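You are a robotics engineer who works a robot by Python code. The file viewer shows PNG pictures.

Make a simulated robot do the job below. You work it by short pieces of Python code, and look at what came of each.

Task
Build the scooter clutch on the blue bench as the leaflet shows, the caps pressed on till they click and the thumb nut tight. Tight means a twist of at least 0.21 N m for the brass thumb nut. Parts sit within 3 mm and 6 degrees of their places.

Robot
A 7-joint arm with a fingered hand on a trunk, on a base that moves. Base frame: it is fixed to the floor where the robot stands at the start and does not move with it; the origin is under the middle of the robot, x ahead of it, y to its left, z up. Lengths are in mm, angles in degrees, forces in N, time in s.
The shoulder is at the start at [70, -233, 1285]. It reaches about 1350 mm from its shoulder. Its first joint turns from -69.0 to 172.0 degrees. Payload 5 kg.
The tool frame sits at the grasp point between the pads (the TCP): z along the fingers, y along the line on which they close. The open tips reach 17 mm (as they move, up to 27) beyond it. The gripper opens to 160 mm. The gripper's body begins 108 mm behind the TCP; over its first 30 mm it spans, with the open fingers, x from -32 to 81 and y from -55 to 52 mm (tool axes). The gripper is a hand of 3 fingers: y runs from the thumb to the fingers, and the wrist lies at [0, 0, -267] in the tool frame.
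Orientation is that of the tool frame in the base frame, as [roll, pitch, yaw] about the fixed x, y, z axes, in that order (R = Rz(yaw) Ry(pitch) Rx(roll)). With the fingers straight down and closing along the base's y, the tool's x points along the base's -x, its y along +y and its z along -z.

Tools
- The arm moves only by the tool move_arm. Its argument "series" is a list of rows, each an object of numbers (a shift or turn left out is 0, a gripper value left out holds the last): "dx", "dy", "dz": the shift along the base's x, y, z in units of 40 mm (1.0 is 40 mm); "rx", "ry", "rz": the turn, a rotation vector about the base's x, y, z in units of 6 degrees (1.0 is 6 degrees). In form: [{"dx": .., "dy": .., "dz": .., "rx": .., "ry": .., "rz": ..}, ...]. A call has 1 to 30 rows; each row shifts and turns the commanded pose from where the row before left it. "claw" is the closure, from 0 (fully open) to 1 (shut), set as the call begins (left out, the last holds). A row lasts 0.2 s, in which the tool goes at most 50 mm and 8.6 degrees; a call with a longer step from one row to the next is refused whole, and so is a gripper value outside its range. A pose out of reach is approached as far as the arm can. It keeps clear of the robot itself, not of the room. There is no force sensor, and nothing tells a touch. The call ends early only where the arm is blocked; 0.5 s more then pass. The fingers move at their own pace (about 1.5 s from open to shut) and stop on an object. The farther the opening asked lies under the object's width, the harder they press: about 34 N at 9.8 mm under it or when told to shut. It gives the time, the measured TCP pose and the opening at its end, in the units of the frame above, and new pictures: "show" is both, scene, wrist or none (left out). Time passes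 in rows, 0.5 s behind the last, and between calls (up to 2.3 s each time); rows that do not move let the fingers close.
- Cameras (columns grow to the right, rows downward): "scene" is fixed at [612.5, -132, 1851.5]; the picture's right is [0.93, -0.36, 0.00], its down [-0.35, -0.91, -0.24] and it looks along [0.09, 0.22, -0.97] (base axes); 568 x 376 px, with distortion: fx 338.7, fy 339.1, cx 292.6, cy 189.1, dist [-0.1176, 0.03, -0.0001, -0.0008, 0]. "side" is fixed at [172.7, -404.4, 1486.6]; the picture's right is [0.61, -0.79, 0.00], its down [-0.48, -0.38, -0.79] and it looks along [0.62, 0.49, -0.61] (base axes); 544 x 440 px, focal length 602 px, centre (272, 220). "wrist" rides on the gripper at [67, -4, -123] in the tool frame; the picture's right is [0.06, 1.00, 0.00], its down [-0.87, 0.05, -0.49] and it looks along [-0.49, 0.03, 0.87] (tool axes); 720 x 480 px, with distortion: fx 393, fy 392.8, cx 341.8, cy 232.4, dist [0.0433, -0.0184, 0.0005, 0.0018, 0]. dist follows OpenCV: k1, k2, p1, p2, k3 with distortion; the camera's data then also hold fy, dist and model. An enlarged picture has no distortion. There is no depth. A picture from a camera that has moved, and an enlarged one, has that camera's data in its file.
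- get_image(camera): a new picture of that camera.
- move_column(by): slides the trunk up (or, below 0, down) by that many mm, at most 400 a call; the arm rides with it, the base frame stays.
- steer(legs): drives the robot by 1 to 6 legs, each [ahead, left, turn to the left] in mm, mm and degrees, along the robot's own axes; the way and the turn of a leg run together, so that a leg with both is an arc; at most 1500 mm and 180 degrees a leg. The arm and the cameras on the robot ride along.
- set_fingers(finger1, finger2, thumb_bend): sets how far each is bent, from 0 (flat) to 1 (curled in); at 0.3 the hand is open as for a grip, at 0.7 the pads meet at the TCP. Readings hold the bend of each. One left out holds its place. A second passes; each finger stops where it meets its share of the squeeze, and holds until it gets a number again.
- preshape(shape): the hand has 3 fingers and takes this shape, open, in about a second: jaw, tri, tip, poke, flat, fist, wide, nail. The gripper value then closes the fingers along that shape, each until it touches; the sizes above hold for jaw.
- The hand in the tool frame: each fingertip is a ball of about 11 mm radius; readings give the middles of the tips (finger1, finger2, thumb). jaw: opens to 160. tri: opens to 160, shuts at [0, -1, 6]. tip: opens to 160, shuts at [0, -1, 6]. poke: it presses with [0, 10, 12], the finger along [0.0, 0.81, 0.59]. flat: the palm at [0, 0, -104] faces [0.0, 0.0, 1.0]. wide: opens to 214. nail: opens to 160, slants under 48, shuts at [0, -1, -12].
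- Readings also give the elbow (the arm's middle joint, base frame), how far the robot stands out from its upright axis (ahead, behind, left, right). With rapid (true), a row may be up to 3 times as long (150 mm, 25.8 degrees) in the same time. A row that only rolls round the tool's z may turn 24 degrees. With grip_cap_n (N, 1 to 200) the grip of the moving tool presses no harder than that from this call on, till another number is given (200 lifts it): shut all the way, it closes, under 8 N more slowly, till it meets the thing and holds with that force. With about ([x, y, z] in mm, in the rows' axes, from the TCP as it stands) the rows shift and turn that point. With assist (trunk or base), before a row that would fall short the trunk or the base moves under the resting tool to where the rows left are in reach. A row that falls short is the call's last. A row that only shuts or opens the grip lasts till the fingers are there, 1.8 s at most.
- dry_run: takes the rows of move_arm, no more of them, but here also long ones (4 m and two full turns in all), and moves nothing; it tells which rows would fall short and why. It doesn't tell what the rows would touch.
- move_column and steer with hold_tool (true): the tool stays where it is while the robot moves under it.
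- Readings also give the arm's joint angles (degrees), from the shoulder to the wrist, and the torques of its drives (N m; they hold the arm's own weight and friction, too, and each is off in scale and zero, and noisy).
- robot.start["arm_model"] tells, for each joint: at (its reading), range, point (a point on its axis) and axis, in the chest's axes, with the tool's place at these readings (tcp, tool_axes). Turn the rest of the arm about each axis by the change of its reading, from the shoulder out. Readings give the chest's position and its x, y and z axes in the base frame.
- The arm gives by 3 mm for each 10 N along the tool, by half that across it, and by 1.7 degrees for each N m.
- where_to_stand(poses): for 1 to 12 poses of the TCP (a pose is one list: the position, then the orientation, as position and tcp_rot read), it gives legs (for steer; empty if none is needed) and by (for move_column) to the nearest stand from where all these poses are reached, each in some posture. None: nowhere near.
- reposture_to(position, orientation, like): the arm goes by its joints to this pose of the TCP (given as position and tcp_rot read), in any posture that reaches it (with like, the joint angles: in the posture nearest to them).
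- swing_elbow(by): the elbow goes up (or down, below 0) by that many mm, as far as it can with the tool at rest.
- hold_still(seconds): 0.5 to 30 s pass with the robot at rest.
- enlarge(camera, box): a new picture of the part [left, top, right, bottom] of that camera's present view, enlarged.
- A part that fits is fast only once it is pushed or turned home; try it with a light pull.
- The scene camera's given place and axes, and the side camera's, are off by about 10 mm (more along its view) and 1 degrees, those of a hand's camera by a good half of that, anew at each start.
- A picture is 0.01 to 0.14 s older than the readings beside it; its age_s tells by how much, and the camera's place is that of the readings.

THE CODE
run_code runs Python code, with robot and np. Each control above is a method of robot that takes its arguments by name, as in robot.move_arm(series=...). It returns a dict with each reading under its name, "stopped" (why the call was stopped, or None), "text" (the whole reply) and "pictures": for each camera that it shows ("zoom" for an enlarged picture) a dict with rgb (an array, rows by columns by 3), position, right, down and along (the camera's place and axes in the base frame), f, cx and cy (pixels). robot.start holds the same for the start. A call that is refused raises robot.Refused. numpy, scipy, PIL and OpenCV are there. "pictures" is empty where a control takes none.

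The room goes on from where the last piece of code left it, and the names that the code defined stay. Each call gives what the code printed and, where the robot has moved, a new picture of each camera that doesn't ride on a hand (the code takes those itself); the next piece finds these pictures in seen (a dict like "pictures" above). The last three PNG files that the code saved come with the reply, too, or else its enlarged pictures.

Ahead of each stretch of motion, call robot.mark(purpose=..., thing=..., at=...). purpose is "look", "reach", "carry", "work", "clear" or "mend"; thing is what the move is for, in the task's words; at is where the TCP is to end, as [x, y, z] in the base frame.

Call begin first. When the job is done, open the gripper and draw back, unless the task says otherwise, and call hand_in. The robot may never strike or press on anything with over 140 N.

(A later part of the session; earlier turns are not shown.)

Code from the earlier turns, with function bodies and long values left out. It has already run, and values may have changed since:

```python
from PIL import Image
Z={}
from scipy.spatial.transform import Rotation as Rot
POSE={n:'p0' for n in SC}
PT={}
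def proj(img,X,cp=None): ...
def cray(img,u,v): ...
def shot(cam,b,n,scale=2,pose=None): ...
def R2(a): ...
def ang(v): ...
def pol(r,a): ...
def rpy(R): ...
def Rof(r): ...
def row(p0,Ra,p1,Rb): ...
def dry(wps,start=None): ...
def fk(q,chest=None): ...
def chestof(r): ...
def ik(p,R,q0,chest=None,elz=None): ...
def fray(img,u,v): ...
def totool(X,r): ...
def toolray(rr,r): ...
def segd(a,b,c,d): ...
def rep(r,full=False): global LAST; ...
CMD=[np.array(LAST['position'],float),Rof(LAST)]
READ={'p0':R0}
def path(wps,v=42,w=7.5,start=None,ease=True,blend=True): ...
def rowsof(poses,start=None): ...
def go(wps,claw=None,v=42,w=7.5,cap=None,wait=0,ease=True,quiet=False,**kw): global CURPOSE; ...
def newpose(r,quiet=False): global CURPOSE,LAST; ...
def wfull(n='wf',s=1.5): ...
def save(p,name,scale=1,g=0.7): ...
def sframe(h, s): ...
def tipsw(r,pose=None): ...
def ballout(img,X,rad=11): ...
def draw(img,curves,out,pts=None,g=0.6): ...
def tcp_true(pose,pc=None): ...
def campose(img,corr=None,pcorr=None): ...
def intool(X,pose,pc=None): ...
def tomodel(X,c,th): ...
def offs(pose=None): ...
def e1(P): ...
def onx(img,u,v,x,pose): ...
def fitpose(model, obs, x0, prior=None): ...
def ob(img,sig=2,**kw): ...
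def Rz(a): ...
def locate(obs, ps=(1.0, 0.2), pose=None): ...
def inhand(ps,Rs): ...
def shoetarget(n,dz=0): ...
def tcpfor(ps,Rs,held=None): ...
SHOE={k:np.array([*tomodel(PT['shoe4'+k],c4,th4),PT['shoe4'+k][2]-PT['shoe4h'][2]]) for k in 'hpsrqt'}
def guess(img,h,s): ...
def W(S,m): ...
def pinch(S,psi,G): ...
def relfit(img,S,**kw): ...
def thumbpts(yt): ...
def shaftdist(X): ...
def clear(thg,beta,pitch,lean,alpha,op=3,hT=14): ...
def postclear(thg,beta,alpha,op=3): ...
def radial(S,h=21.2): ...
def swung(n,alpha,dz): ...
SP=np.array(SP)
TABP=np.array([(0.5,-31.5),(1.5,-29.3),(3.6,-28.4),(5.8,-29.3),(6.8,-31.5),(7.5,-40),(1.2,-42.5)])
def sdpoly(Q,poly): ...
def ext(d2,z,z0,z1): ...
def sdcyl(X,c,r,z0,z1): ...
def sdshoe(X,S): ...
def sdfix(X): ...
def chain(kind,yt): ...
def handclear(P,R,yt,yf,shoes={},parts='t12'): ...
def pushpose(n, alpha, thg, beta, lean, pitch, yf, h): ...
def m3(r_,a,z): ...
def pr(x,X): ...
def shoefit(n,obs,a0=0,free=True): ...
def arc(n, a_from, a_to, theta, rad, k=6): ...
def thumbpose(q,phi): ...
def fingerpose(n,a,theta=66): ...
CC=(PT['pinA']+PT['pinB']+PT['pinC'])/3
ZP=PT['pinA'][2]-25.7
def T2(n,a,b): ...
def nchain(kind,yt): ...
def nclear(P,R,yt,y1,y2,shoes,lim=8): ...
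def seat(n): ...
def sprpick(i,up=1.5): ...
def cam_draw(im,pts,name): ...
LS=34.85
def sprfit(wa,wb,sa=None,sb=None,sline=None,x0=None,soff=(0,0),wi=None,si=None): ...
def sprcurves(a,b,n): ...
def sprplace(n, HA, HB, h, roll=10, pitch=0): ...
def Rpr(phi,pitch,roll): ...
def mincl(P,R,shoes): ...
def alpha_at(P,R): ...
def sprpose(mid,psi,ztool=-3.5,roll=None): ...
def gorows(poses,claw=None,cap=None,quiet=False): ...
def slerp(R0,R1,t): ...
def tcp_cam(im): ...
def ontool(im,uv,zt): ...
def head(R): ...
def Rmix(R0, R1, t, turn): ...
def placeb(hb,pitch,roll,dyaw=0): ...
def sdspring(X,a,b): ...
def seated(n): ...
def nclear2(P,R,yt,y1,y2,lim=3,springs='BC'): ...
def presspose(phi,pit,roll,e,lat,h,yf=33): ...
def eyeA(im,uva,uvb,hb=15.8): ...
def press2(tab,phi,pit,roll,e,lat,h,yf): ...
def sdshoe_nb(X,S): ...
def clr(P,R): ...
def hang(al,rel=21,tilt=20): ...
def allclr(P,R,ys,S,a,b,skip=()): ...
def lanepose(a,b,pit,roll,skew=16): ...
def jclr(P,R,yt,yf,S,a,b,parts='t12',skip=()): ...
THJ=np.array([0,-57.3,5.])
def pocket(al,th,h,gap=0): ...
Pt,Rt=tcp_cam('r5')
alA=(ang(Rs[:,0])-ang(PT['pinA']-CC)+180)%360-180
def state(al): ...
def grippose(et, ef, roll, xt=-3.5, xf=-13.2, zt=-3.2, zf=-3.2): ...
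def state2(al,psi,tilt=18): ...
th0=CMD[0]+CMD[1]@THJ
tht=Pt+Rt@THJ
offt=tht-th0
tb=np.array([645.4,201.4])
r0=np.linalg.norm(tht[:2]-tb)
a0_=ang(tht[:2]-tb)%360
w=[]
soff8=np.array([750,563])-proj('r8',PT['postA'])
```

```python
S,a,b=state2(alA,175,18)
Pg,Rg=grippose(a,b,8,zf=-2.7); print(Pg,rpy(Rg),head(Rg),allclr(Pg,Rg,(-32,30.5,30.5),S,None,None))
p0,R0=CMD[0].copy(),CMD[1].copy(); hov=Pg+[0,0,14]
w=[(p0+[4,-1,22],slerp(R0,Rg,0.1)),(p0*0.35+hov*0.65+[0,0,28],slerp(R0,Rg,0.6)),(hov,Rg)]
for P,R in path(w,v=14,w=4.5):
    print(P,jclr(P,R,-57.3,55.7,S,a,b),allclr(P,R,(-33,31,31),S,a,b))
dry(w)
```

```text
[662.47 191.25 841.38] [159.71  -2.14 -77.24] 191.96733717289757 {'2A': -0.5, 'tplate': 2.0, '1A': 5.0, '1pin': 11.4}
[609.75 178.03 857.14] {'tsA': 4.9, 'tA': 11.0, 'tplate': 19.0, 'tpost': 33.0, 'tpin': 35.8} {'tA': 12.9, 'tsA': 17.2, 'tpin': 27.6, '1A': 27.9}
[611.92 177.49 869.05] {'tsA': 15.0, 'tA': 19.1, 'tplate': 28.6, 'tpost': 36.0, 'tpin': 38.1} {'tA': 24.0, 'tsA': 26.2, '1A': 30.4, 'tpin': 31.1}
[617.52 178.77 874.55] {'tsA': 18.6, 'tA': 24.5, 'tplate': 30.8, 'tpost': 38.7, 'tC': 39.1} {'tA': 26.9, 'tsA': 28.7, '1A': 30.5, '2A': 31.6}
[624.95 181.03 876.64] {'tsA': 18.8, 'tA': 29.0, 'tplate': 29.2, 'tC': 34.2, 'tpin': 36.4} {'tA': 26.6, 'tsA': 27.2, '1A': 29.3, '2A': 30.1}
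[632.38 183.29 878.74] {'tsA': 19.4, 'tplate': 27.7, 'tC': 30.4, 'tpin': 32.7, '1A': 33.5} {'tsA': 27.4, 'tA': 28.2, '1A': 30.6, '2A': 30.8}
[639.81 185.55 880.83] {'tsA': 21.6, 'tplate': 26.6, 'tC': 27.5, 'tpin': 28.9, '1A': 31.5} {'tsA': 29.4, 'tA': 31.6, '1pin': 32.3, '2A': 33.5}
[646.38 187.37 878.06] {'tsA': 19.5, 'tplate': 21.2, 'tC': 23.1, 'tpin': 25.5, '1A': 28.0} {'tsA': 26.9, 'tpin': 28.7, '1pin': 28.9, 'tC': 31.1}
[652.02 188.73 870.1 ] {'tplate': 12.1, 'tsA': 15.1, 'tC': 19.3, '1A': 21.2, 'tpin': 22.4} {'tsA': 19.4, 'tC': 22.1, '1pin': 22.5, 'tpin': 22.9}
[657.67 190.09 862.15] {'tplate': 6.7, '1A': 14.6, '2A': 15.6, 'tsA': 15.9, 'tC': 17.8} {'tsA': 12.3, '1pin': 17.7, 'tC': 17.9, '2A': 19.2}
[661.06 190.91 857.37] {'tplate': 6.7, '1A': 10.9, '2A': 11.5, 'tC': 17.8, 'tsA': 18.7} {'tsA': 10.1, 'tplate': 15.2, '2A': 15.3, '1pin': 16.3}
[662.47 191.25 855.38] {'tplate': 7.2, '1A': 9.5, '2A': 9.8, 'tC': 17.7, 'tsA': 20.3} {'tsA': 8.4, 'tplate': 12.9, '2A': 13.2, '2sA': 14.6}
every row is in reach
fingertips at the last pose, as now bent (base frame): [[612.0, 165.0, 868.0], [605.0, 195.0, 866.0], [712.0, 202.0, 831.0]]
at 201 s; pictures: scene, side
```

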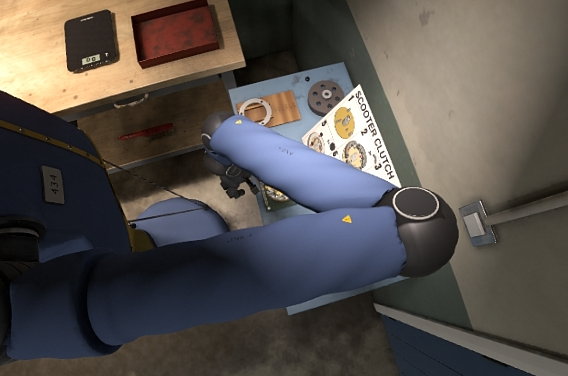

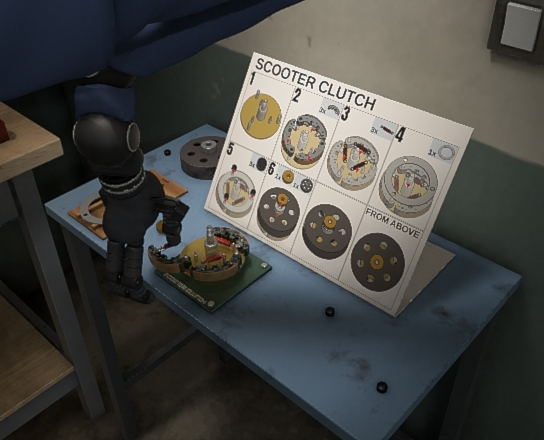

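```python
robot.mark(purpose='reach',thing='spring',at=[float(x) for x in hov])
ps_=path(w,v=14,w=4.5)
gorows([(p0+[0,-0.5,3],R0),ps_[0],ps_[1]],quiet=True)
gorows(ps_[2:]+[ps_[-1]],claw=1-42/160)
shot('wrist',[200,60,530,330],'r9',1.7); shot('side',[140,210,220,275],'r10',2)
```

```text
p110 read-cmd [-1.72  0.51 -0.45] [ 0.22  0.03 -0.08]
t 204.4 pos [660.2, 191.1, 854.7] rot [159.6, -1.8, -76.9] gap 40.3 stopped None
 q [94.2, 21.1, -120.7, 111.2, -65.9, 13.3, -7.8] tau [50.18, -0.09, 15.17, -3.48, -0.18, 0.82, 0.05]
 tips [[15.0, 31.0, -11.9], [-15.0, 30.8, -12.0], [0.1, -32.7, -13.2]] bend [0.64, 0.64, 0.5] elbow [772.7, -140.3, 1407.4]
  p111 read-cmd [-2.27 -0.15 -0.68] [0.31 0.18 0.34]
at 204 s; pictures: scene, side, r9.png, r10.png
```

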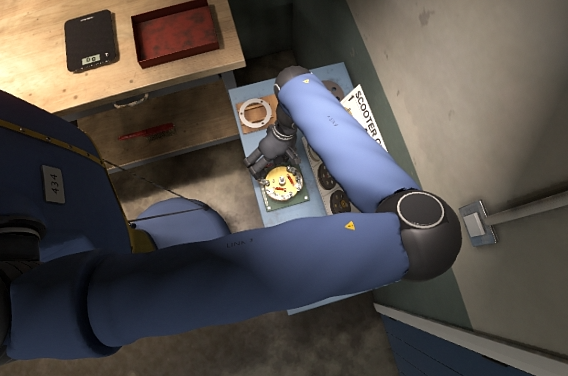

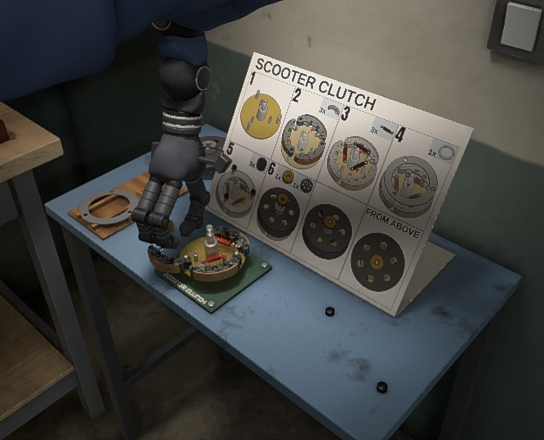

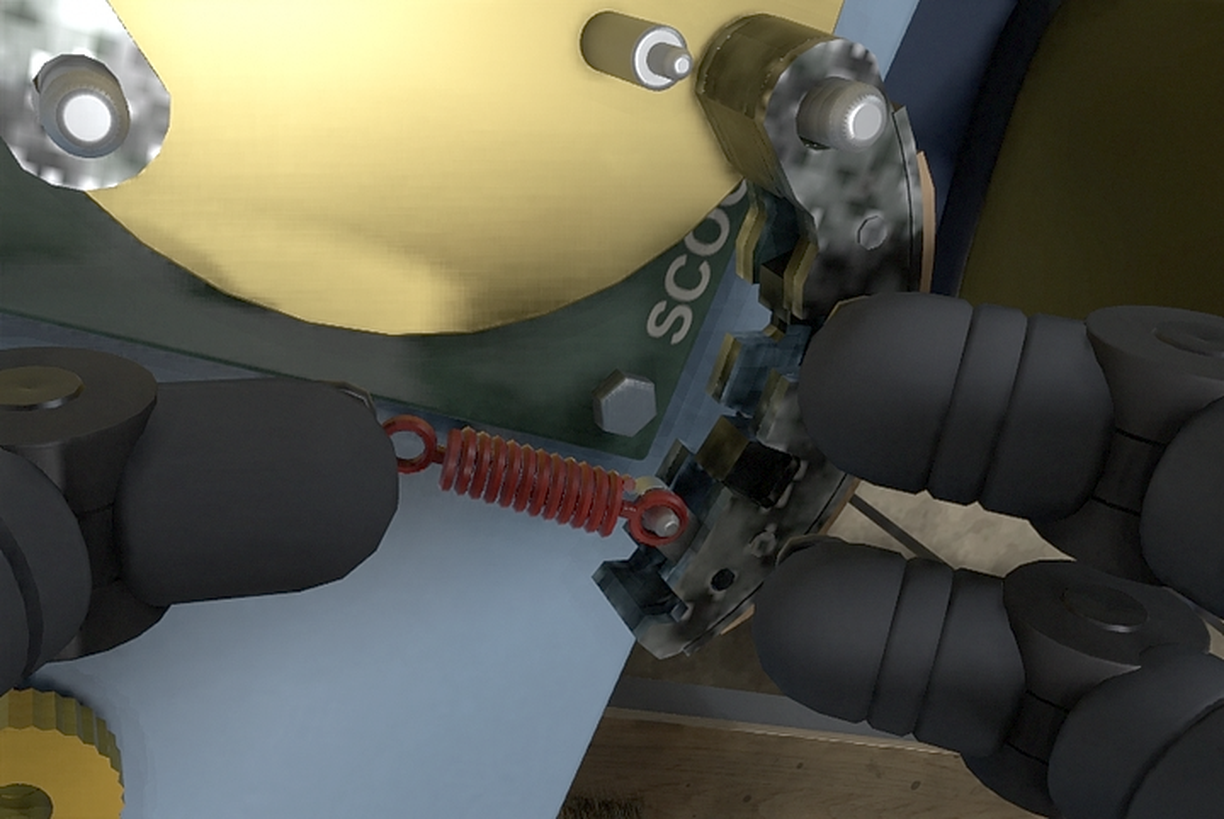

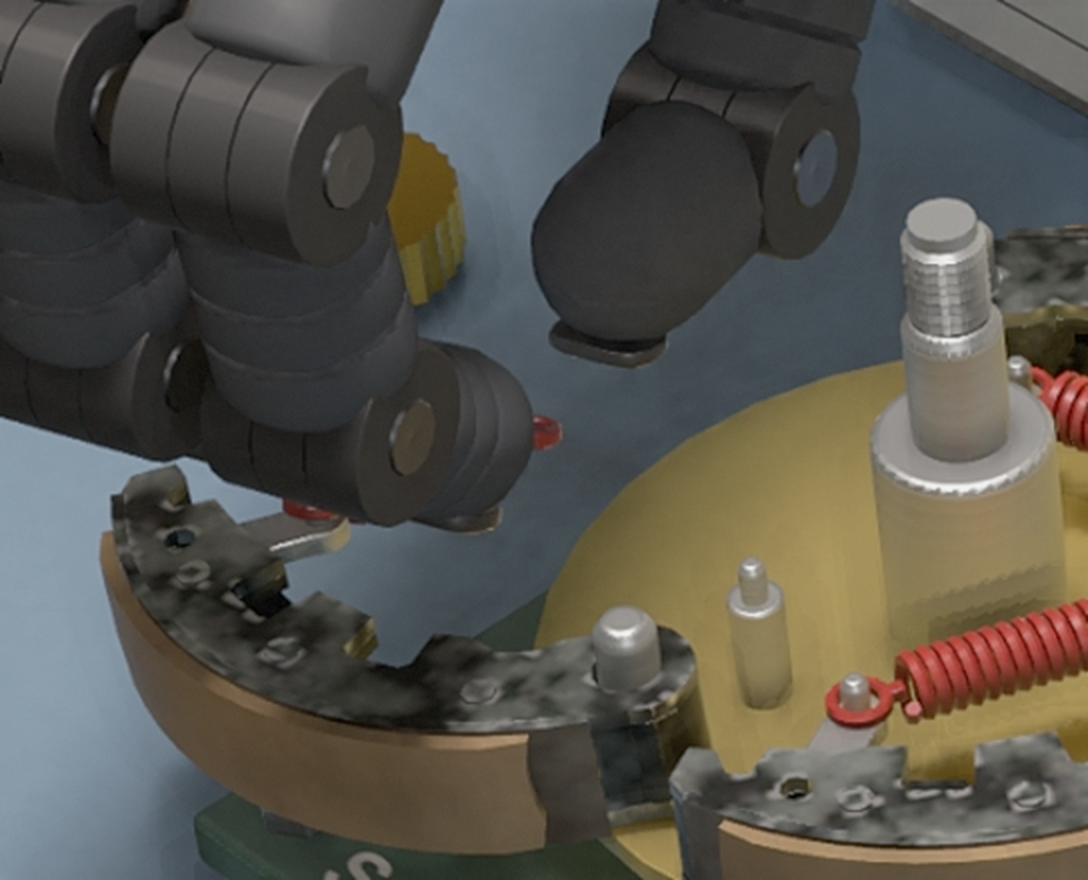

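```python
locate(ob('r9',2,pinC=(87,118),postA=(683,63),pinA=(867,118))+ob('r9',4,boltNW=(628,408)),ps=(1.5,0.2))
Pt,Rt=tcp_cam('r9'); off=Pt-CMD[0]; print('off',off,Rot.from_matrix(Rt@CMD[1].T).as_rotvec(degrees=True))
so=np.array([-0.7,-4.0])
o=ob('r9',2,s=(722,578),q=(872,231),t=(763,543),p=(670,527))+[('r8',k,u-so[0],v-so[1],3) for k,(u,v) in dict(s=(179,540),t=(192,575),r=(280,650),q=(481,690),p=(313,485)).items()]
SAo=fitpose(SHOE,o,swung('A',68,0),prior=[10,10,4,5,5,15]); ps,Rs=SAo
print('alpha',(ang(Rs[:,0])-ang(PT['pinA']-CC)+180)%360-180,'hole',ps+Rs@SHOE['h']-[0,0,ZP],'tab pin top',ps+Rs@SHOE['p']-[0,0,ZP],'s',ps+Rs@SHOE['s']-[0,0,ZP],rpy(Rs))
a,b=sprfit(np.array([407,444]),np.array([658,517]),sa=np.array([534,436]),sb=np.array([313,503]),x0=np.r_[a,b],soff=so,wi='r9',si='r8')
print(a-[0,0,ZP],b-[0,0,ZP],ang(b-a),np.degrees(np.arcsin((b-a)[2]/LS)))
print('in tool',Rt.T@(a-Pt),Rt.T@(b-Pt))
shot('wrist',[290,200,430,320],'r11',1.7)
draw('r11',sprcurves(a,b,np.array([0,0,1.])),'r11d.png'); draw('r8',sprcurves(a,b,np.array([0,0,1.])),'r8d.png')
```

```text
locate [-0.04 -0.22 -0.95 -0.03  0.    0.03] res [ 0.12  0.04 -0.49 -0.08  0.26  0.18  0.19 -0.65]
true-cmd (array([-2.31, -0.37, -1.63]), array([0.28, 0.18, 0.37]))
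off [-1.01 -0.57 -1.03] [0.28 0.18 0.37]
fit rms 0.5 max 1.46 dx [-0.66  1.47 -1.49 -3.49 -1.63  1.18] sd [0.14 0.29 0.79 0.45 1.1  0.36]
alpha 69.12823155419699 hole [643.06 147.89  17.91] tab pin top [644.05 201.78  17.32] s [630.09 210.39  13.76] [   3.44   -1.73 -127.79]
res [ 0.04 -0.11 -1.02 -0.16 -0.2  -0.94 -0.52 -0.08 -0.18]
[677.45 199.47   3.93] [644.26 201.83  14.3 ] 175.93791015691454 17.304638854941796
in tool [ -5.45 -22.13   9.1 ] [-14.95  11.38  10.18]
at 204 s; pictures: r11.png, r11d.png, r8d.png
```

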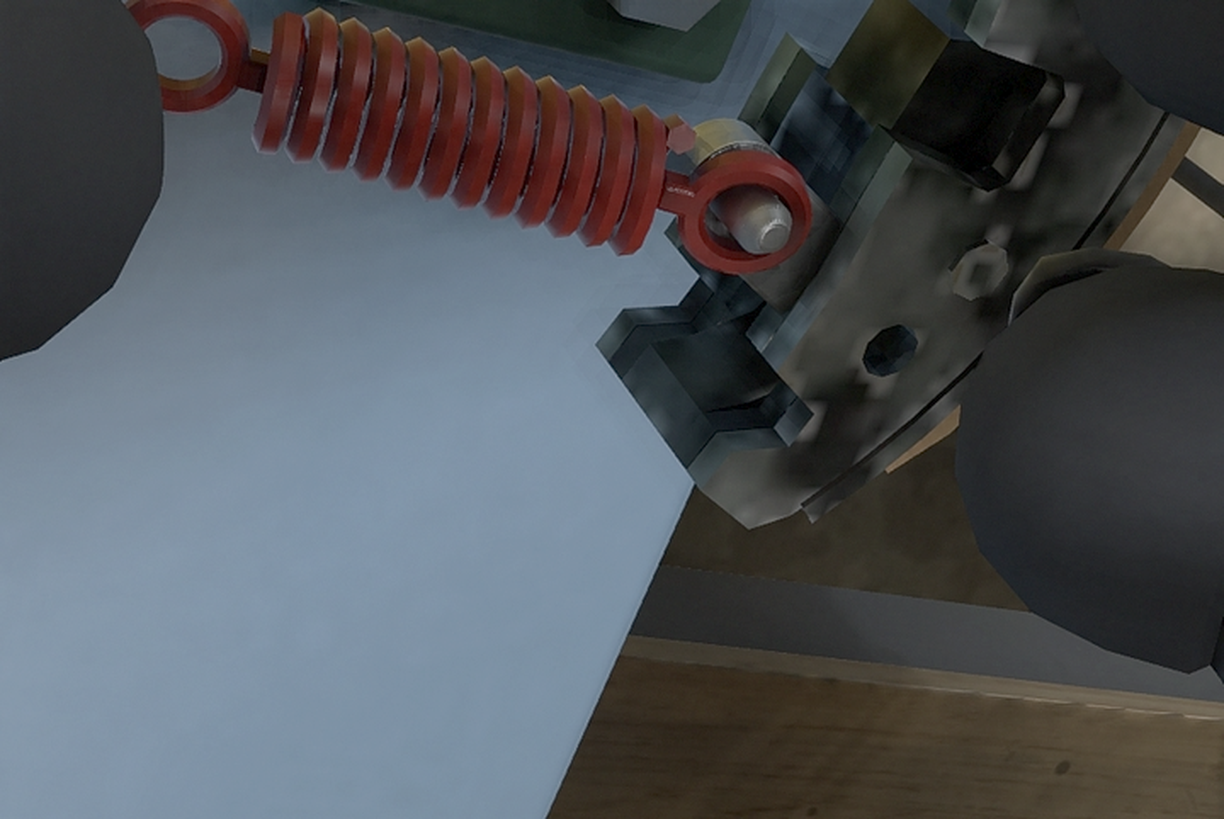

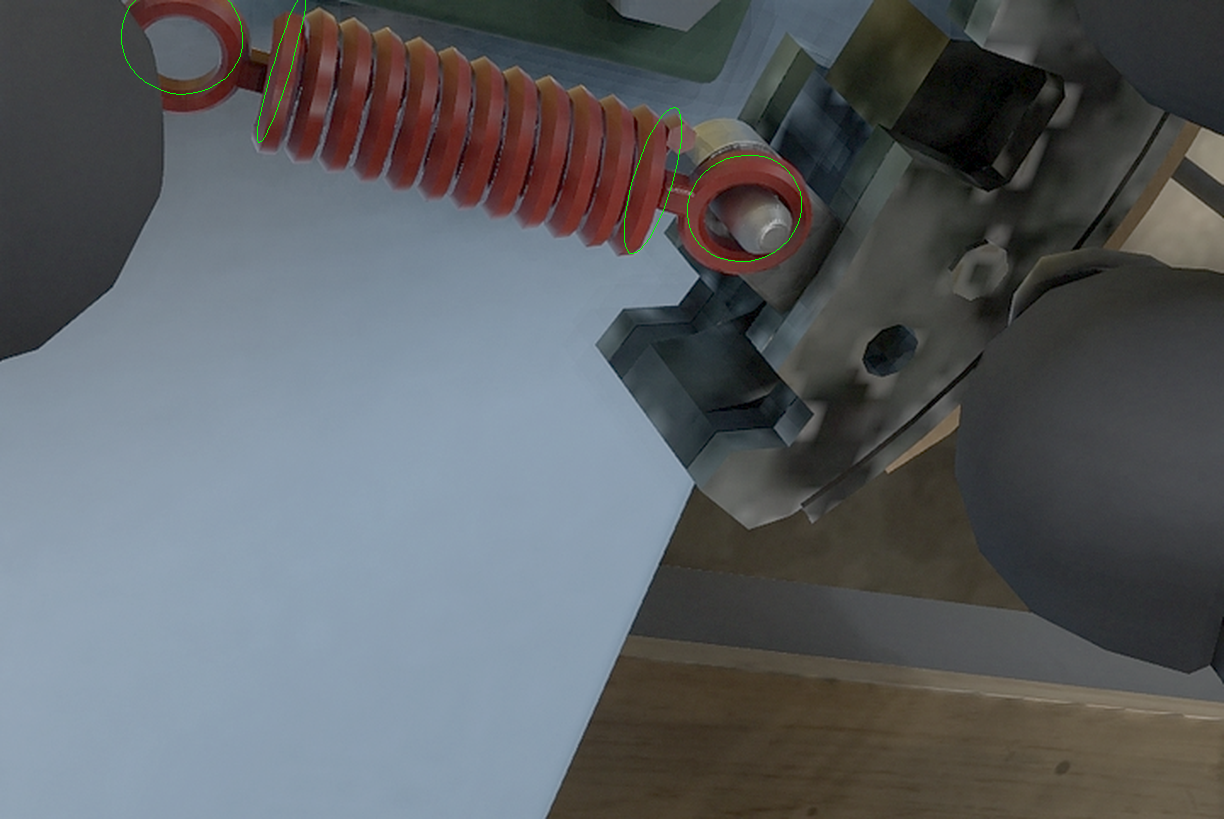

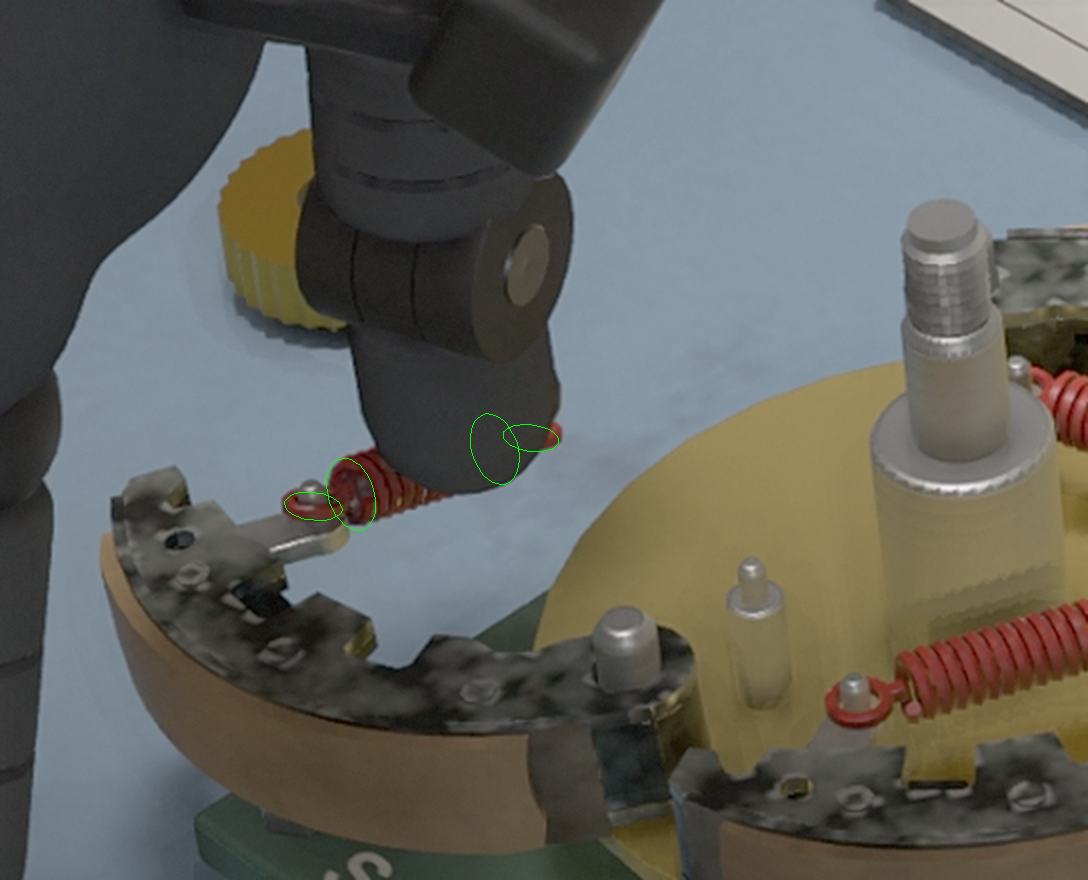

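```python
poly3=np.array([ps+Rs@np.array([*q,0]) for q in list(SP)+[SP[0]]]); tab3=np.array([ps+Rs@np.array([*q,-3.2]) for q in TABP])
draw('r11',[poly3,tab3],'r11d.png',g=0.5)
# inner edge points seen on the shoe's top
def onplane(img,uv,p,n):
    o_,d_=cray(img,*uv); return o_+d_*((p-o_)@n)/(d_@n)
for uv in ((912,155),(850,262),(782,375),(812,413),(790,447),(718,432),(695,482),(1062,85),(985,190)):
    X=onplane('r11',uv,ps,Rs[:,2]); print(uv,(Rs.T@(X-ps))[:2],X-[0,0,ZP])
```

```text
(912, 155) [ 12.98 -37.02] [634.34 196.96  14.68]
(850, 262) [  6.11 -40.73] [635.62 204.65  14.25]
(782, 375) [ -1.52 -44.64] [637.2  213.06  13.78]
(812, 413) [ -1.58 -48.98] [633.81 215.76  13.52]
(790, 447) [ -4.04 -50.13] [634.41 218.41  13.38]
(718, 432) [ -6.88 -45.01] [640.19 217.52  13.6 ]
(695, 482) [-10.05 -47.19] [640.41 221.36  13.37]
(1062, 85) [ 22.88 -40.37] [625.63 191.18  14.78]
(985, 190) [ 15.42 -43.22] [627.95 198.81  14.38]
at 204 s; pictures: r11d.png
```

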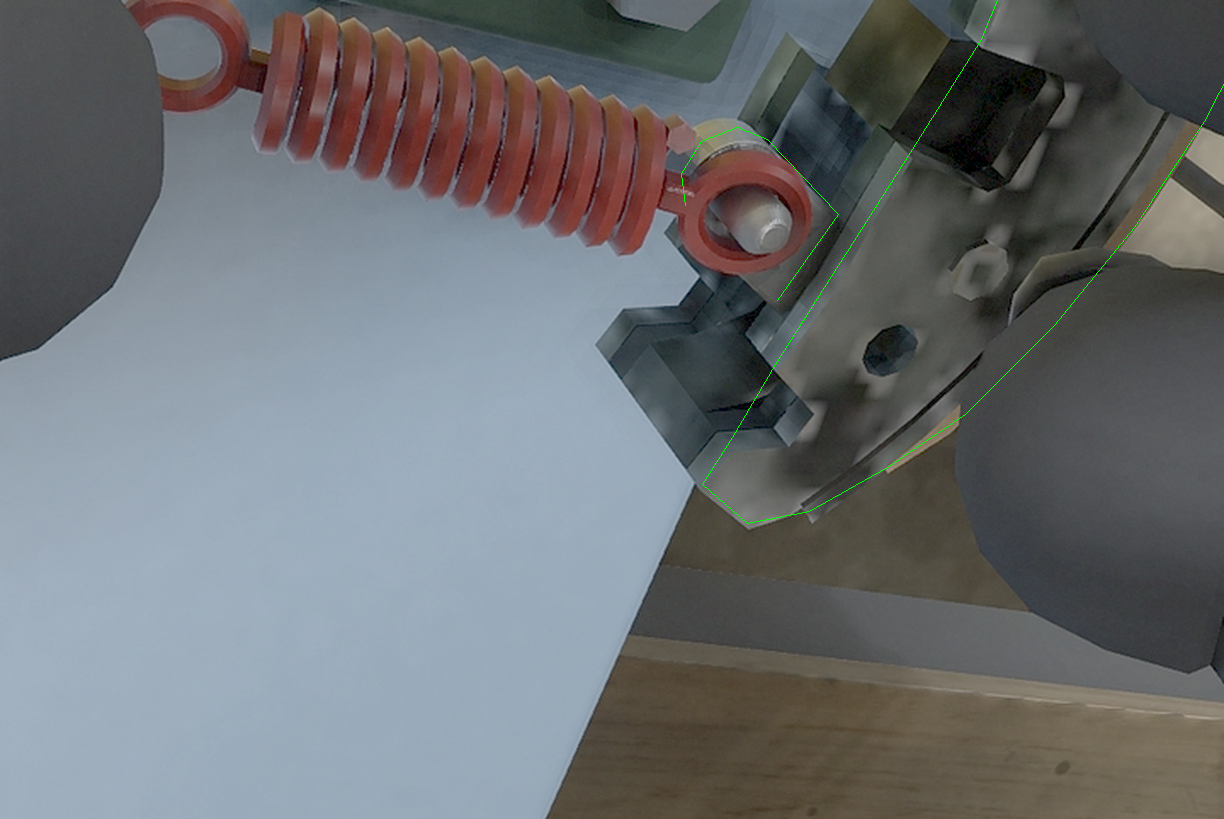

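```python
a=a+[0,0,0.3]; b=b+[0,0,0.2]; aG,bG=a.copy(),b.copy()
Pg,Rg=grippose(a,b,5,xt=-3.5,xf=-13.6,zt=-4,zf=-3.3); Pg=Pg-Rg[:,1]*1.0
print(Pg,rpy(Rg),head(Rg))
S=swung('A',69.1,-3.5); print(allclr(Pg,Rg,(-32.7,31,30.8),S,a,b))
dR=Rt@CMD[1].T
Pc=Pg+[0,0,3.2]-off; Rc=dR.T@Rg
robot.mark(purpose='reach',thing='spring',at=[float(x) for x in Pg])
go([(Pc,Rc)],v=5,w=2)
shot('wrist',[200,60,530,330],'r12',1.7); shot('side',[140,210,220,275],'r13',2)
```

```text
[662.31 192.25 839.61] [161.06   0.65 -76.61] 193.6071007792768
{'2A': -0.5, '2sA': 2.9, 'tplate': 3.4, '1A': 3.4}
t 205.7 pos [662.9, 192.9, 842.7] rot [160.8, 0.4, -77.0] gap 40.3 stopped None
 q [94.4, 22.2, -121.4, 112.0, -63.2, 11.8, -8.5] tau [49.61, -0.71, 15.07, -3.6, 0.03, 0.83, 0.0]
 tips [[15.0, 31.0, -11.9], [-15.0, 30.8, -12.0], [0.1, -32.7, -13.2]] bend [0.64, 0.64, 0.5] elbow [771.6, -150.9, 1402.4]
  p112 read-cmd [-0.43  0.08 -1.13] [-0.01  0.38 -0.01]
at 206 s; pictures: scene, side, r12.png, r13.png
```

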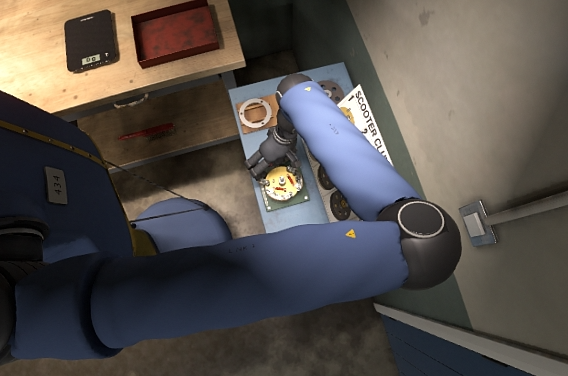

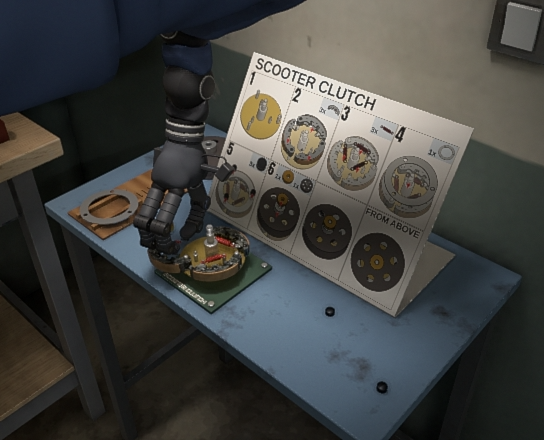

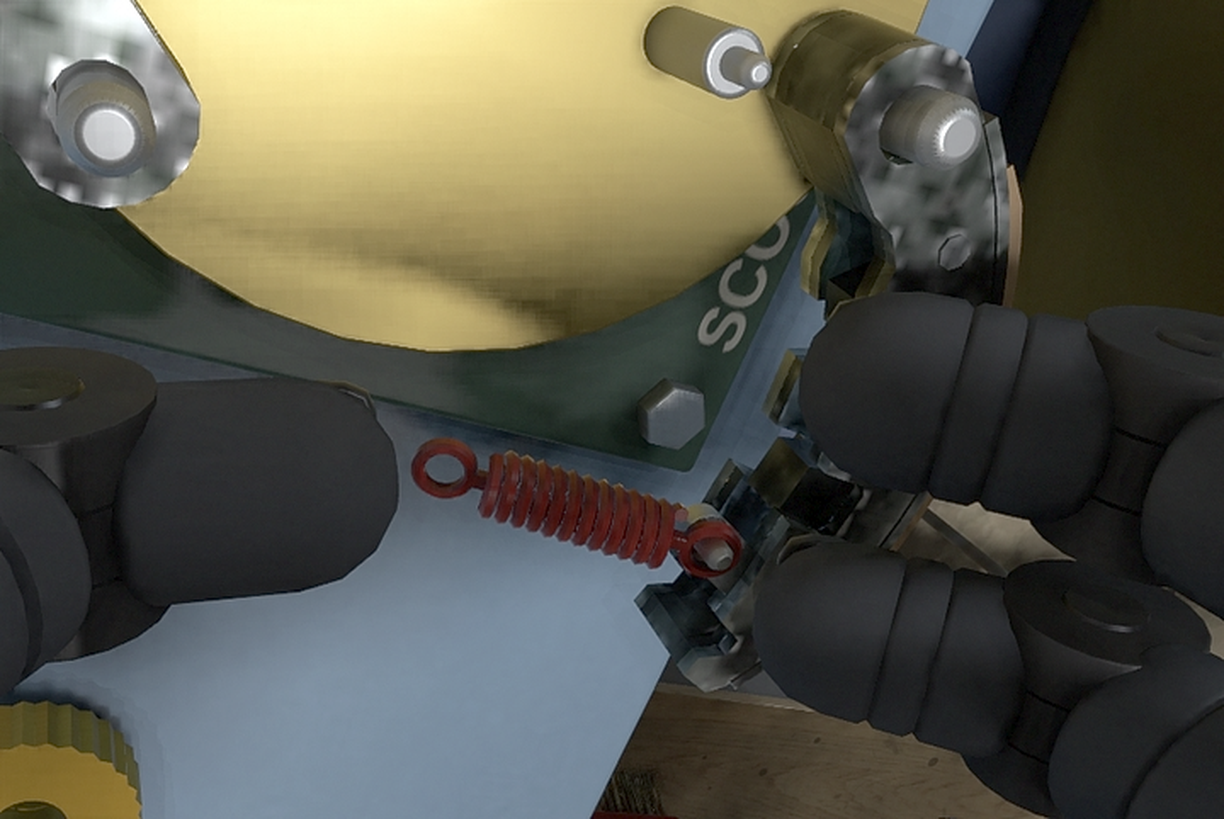

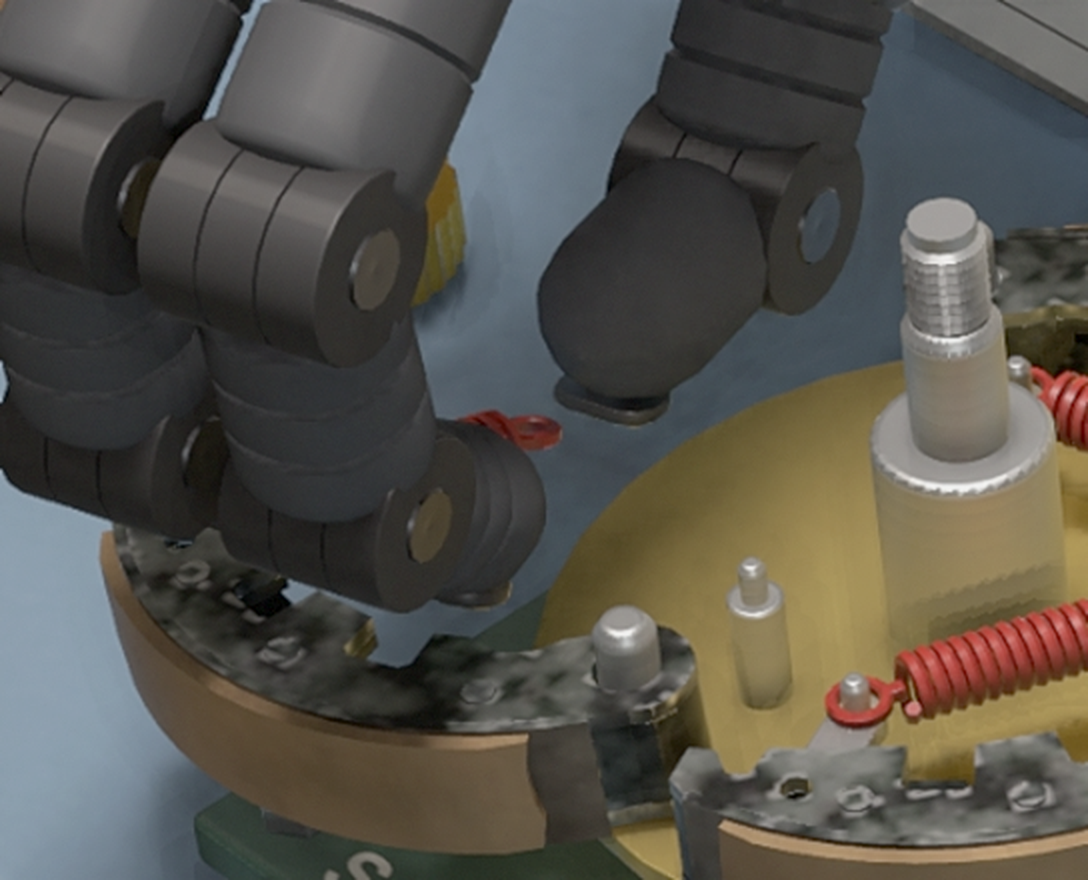

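```python
locate(ob('r12',2,pinC=(108,134),postA=(761,72),pinA=(959,134))+ob('r12',4,boltNW=(675,418)),ps=(1.5,0.2))
Pt,Rt=tcp_cam('r12'); off=Pt-CMD[0]; print('off',off,Rot.from_matrix(Rt@CMD[1].T).as_rotvec(degrees=True))
a,b=sprfit(np.array([444,468]),np.array([710,548]),sa=np.array([536,433]),sb=np.array([313,502]),x0=np.r_[aG,bG],soff=so,wi='r12',si='r8')
print(a-[0,0,ZP],b-[0,0,ZP],ang(b-a),np.degrees(np.arcsin((b-a)[2]/LS)))
print('in tool',Rt.T@(a-Pt),Rt.T@(b-Pt))
print('nail T pred',proj('r13',Pt+Rt@np.array([[-6,-26.4,-0.8],[6,-26.4,-0.8]]))+so)
print('to target',Pg-Pt)
```

```text
locate [ 0.36 -0.17 -0.51  0.    0.03  0.07] res [ 0.14  0.1  -0.84 -0.38  0.44  0.25  0.49 -0.11]
true-cmd (array([-0.06, -0.09, -1.65]), array([-0.01,  0.41,  0.06]))
off [-1.17 -0.19 -1.04] [-0.01  0.41  0.06]
res [ 0.1   0.16 -1.02 -0.28 -0.11 -1.09 -0.61  0.13 -0.14]
[677.67 199.39   4.37] [644.37 201.79  14.38] 175.8828064468282 16.692423130872253
in tool [ -3.04 -17.17  -1.3 ] [-12.98  16.22  -0.18]
Traceback (most recent call last):
  File "code188", line 6, in <module>
    print('nail T pred',proj('r13',Pt+Rt@np.array([[-6,-26.4,-0.8],[6,-26.4,-0.8]]))+so)
                                      ~~^~~~~~~~~~~~~~~~~~~~~~~~~~~~~~~~~~~~~~~~~~~
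ValueError: matmul: Input operand 1 has a mismatch in its core dimension 0, with gufunc signature (n?,k),(k,m?)->(n?,m?) (size 2 is different from 3)
at 206 s; pictures: none, as the robot has not moved
```

```python
P0,R0=CMD[0].copy(),CMD[1].copy()
gorows([(P0+[0,0,-2],R0),(P0+[0,0,-3.6],R0)],quiet=True)
go([],claw=1,cap=3.5,wait=10)
shot('wrist',[200,60,530,330],'r14',1.7); shot('side',[140,210,220,275],'r15',2)
```

```text
p113 read-cmd [-0.43 -0.32 -1.83] [-0.01  0.38 -0.01]
t 209.0 pos [662.7, 192.8, 839.1] rot [160.8, 0.4, -77.1] gap 19.6 stopped None
 q [94.1, 22.1, -121.5, 111.8, -63.1, 11.6, -8.6] tau [49.2, -0.8, 14.97, -3.38, -0.1, 0.82, 0.09]
 tips [[15.6, 7.6, -12.7], [-15.6, 26.8, -12.6], [0.2, -25.4, -13.3]] bend [0.75, 0.67, 0.53] elbow [770.1, -150.1, 1398.5]
  p114 read-cmd [-0.63 -0.02 -1.13] [-0.01  0.38 -0.11]
at 209 s; pictures: scene, side, r14.png, r15.png
```

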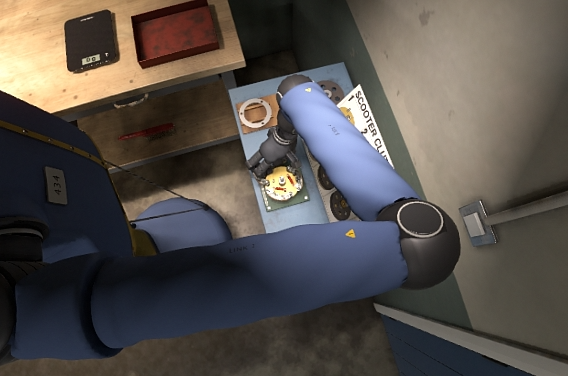

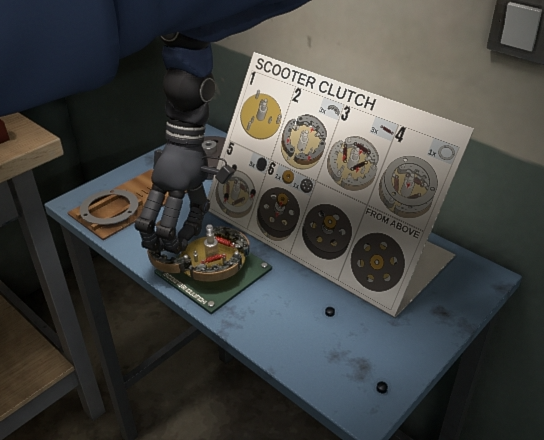

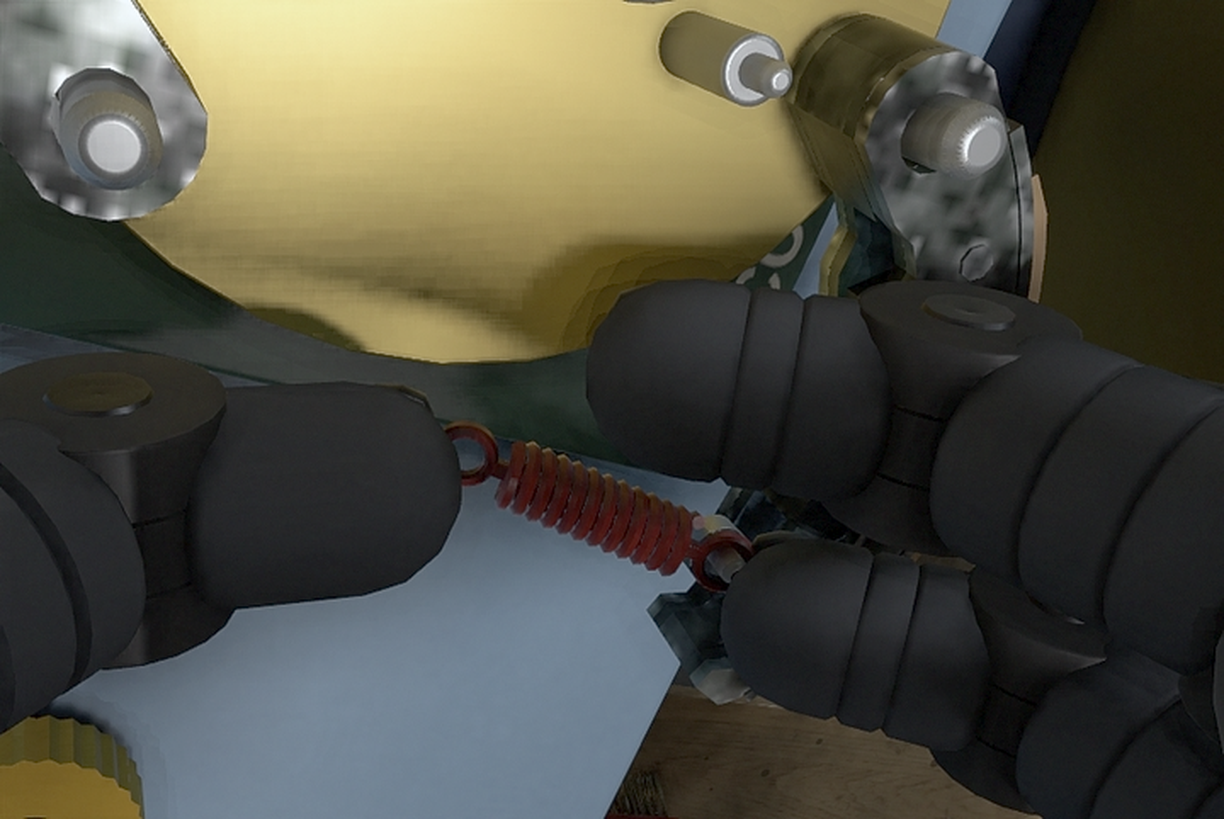

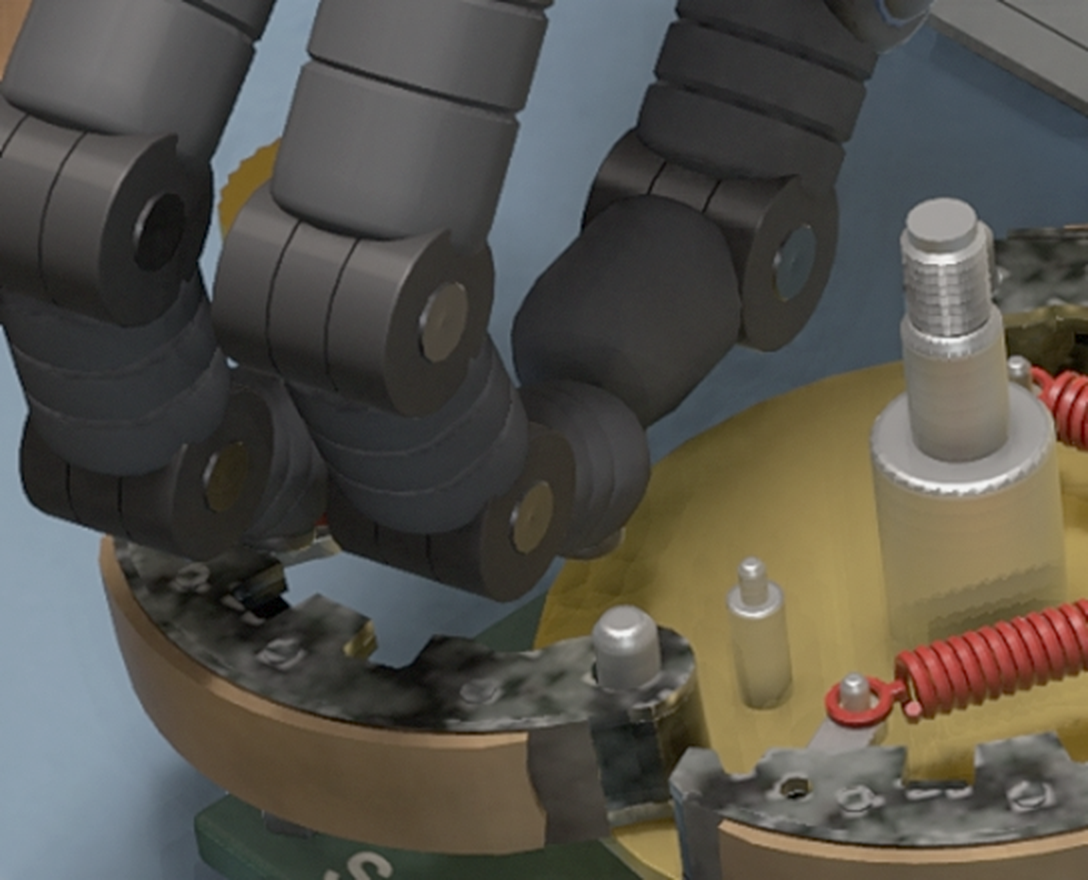

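```python
shot('wrist',[300,215,430,315],'r16',1.7)
locate(ob('r14',2,pinC=(113,146),postA=(780,80),pinA=(984,146)),ps=(1.5,0.2))
Pt,Rt=tcp_cam('r14'); off=Pt-CMD[0]; print('off',off)
for z in (-2,-3,-4,-5): print(z,ontool('r14',(468,453),z),ontool('r14',(723,561),z))
print('b in tool',Rt.T@(b-Pt),'a',Rt.T@(a-Pt))
print([k for k in Z if POSE.get(k) in ('p66','p67','p76','p77','p78','p86','p87','p88')], [(k,READ[k]['fingertips']) for k in ['p%d'%i for i in list(range(65,70))+list(range(75,81))+list(range(85,91))]])
```

```text
locate [-0.02  0.06 -0.02  0.01 -0.03  0.17] res [ 0.03  0.4  -0.18  0.07  0.14 -0.6 ]
true-cmd (array([-0.64,  0.04, -1.16]), array([-0.  ,  0.35,  0.06]))
off [-0.85 -0.36 -1.15]
-2 [ -1.21 -14.33  -2.  ] [-13.88  17.97  -2.  ]
-3 [ -0.72 -14.3   -3.  ] [-13.29  17.75  -3.  ]
-4 [ -0.22 -14.27  -4.  ] [-12.69  17.52  -4.  ]
-5 [  0.27 -14.24  -5.  ] [-12.09  17.3   -5.  ]
b in tool [-13.25  17.7   -3.61] a [ -3.31 -15.7   -4.69]
['w66', 's66', 'w67', 's67', 'w67b', 's67b', 'sc67', 'w76', 'w77', 'w77b', 's77b', 'w78', 'w78b', 's78b', 'w86', 's86b', 'w87', 'w87b', 's87b', 'w88', 'w88b', 's88'] [('p65', [[15.4, 32.9, -11.1], [-15.5, 32.8, -12.0], [0.3, -35.3, -12.5]]), ('p66', [[15.5, 15.8, -12.1], [-14.7, 27.4, -11.9], [-0.2, -30.1, -12.4]]), ('p67', [[14.7, 6.1, -12.6], [-15.2, 26.7, -11.4], [0.5, -24.7, -14.0]]), ('p68', [[14.7, 6.1, -12.6], [-15.2, 26.7, -11.4], [0.1, -23.8, -11.5]]), ('p69', [[14.7, 6.1, -12.6], [-15.2, 26.7, -11.4], [0.1, -25.2, -11.7]]), ('p75', [[14.6, 33.2, -12.6], [-15.1, 32.9, -12.0], [-0.1, -34.3, -13.3]]), ('p76', [[15.2, 20.1, -11.8], [-15.7, 28.4, -11.9], [-0.3, -32.0, -13.1]]), ('p77', [[15.0, 6.8, -12.9], [-15.3, 29.0, -10.8], [-0.3, -24.3, -12.9]]), ('p78', [[15.0, 6.8, -12.9], [-15.3, 29.0, -10.8], [-0.3, -24.3, -12.9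]]), ('p79', [[15.0, 6.8, -12.9], [-15.3, 29.0, -10.8], [-0.3, -24.3, -12.9]]), ('p80', [[15.0, 6.8, -12.9], [-14.4, 28.1, -11.4], [-0.3, -24.3, -12.9]]), ('p85', [[15.4, 33.2, -12.0], [-14.4, 33.1, -12.0], [-0.3, -35.3, -13.4]]), ('p86', [[15.4, 6.2, -12.7], [-15.1, 25.8, -12.2], [-0.3, -25.7, -12.5]]), ('p87', [[14.8, 7.0, -12.0], [-15.0, 24.9, -12.0], [0.7, -23.9, -13.2]]), ('p88', [[14.5, 3.9, -12.9], [-15.0, 24.0, -10.8], [0.2, -21.8, -11.6]]), ('p89', [[14.5, 3.9, -12.9], [-15.0, 24.0, -10.8], [0.2, -21.8, -11.6]]), ('p90', [[14.5, 3.9, -12.9], [-15.0, 24.0, -10.8], [0.2, -21.8, -11.6]])]
at 209 s; pictures: r16.png
```

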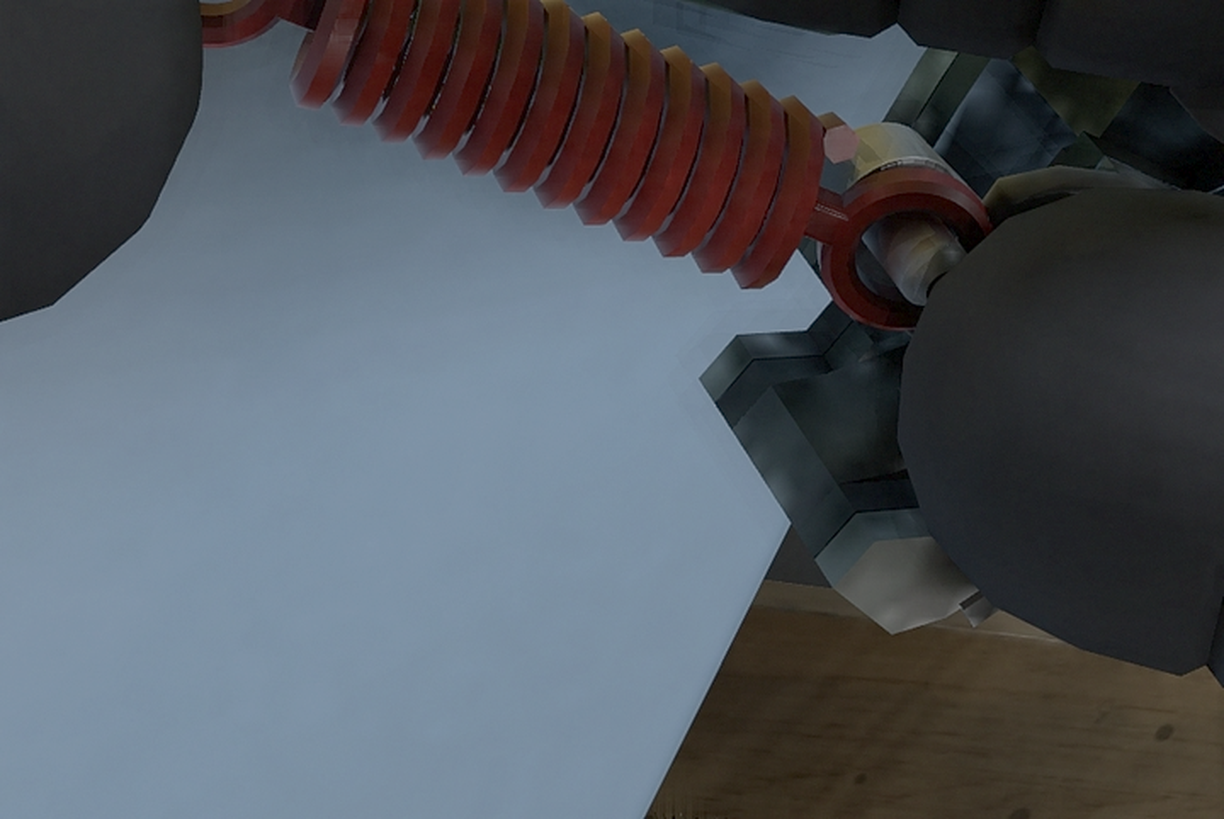

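```python
shot('wrist',[280,180,440,290],'r17',1.7)
ims=[]
for k in ('w67b','w78b','w87b','w88b','r17'):
    im=Image.fromarray((255*(np.asarray(Z[k]['rgb'])/255.)**0.6).astype(np.uint8)); ims.append(im.resize((660,440)))
M=Image.new('RGB',(1320,1320))
for i,im in enumerate(ims): M.paste(im,(660*(i%2),440*(i//2)))
M.save('cmp.png')
```

```text
at 209 s; pictures: r17.png, cmp.png
```

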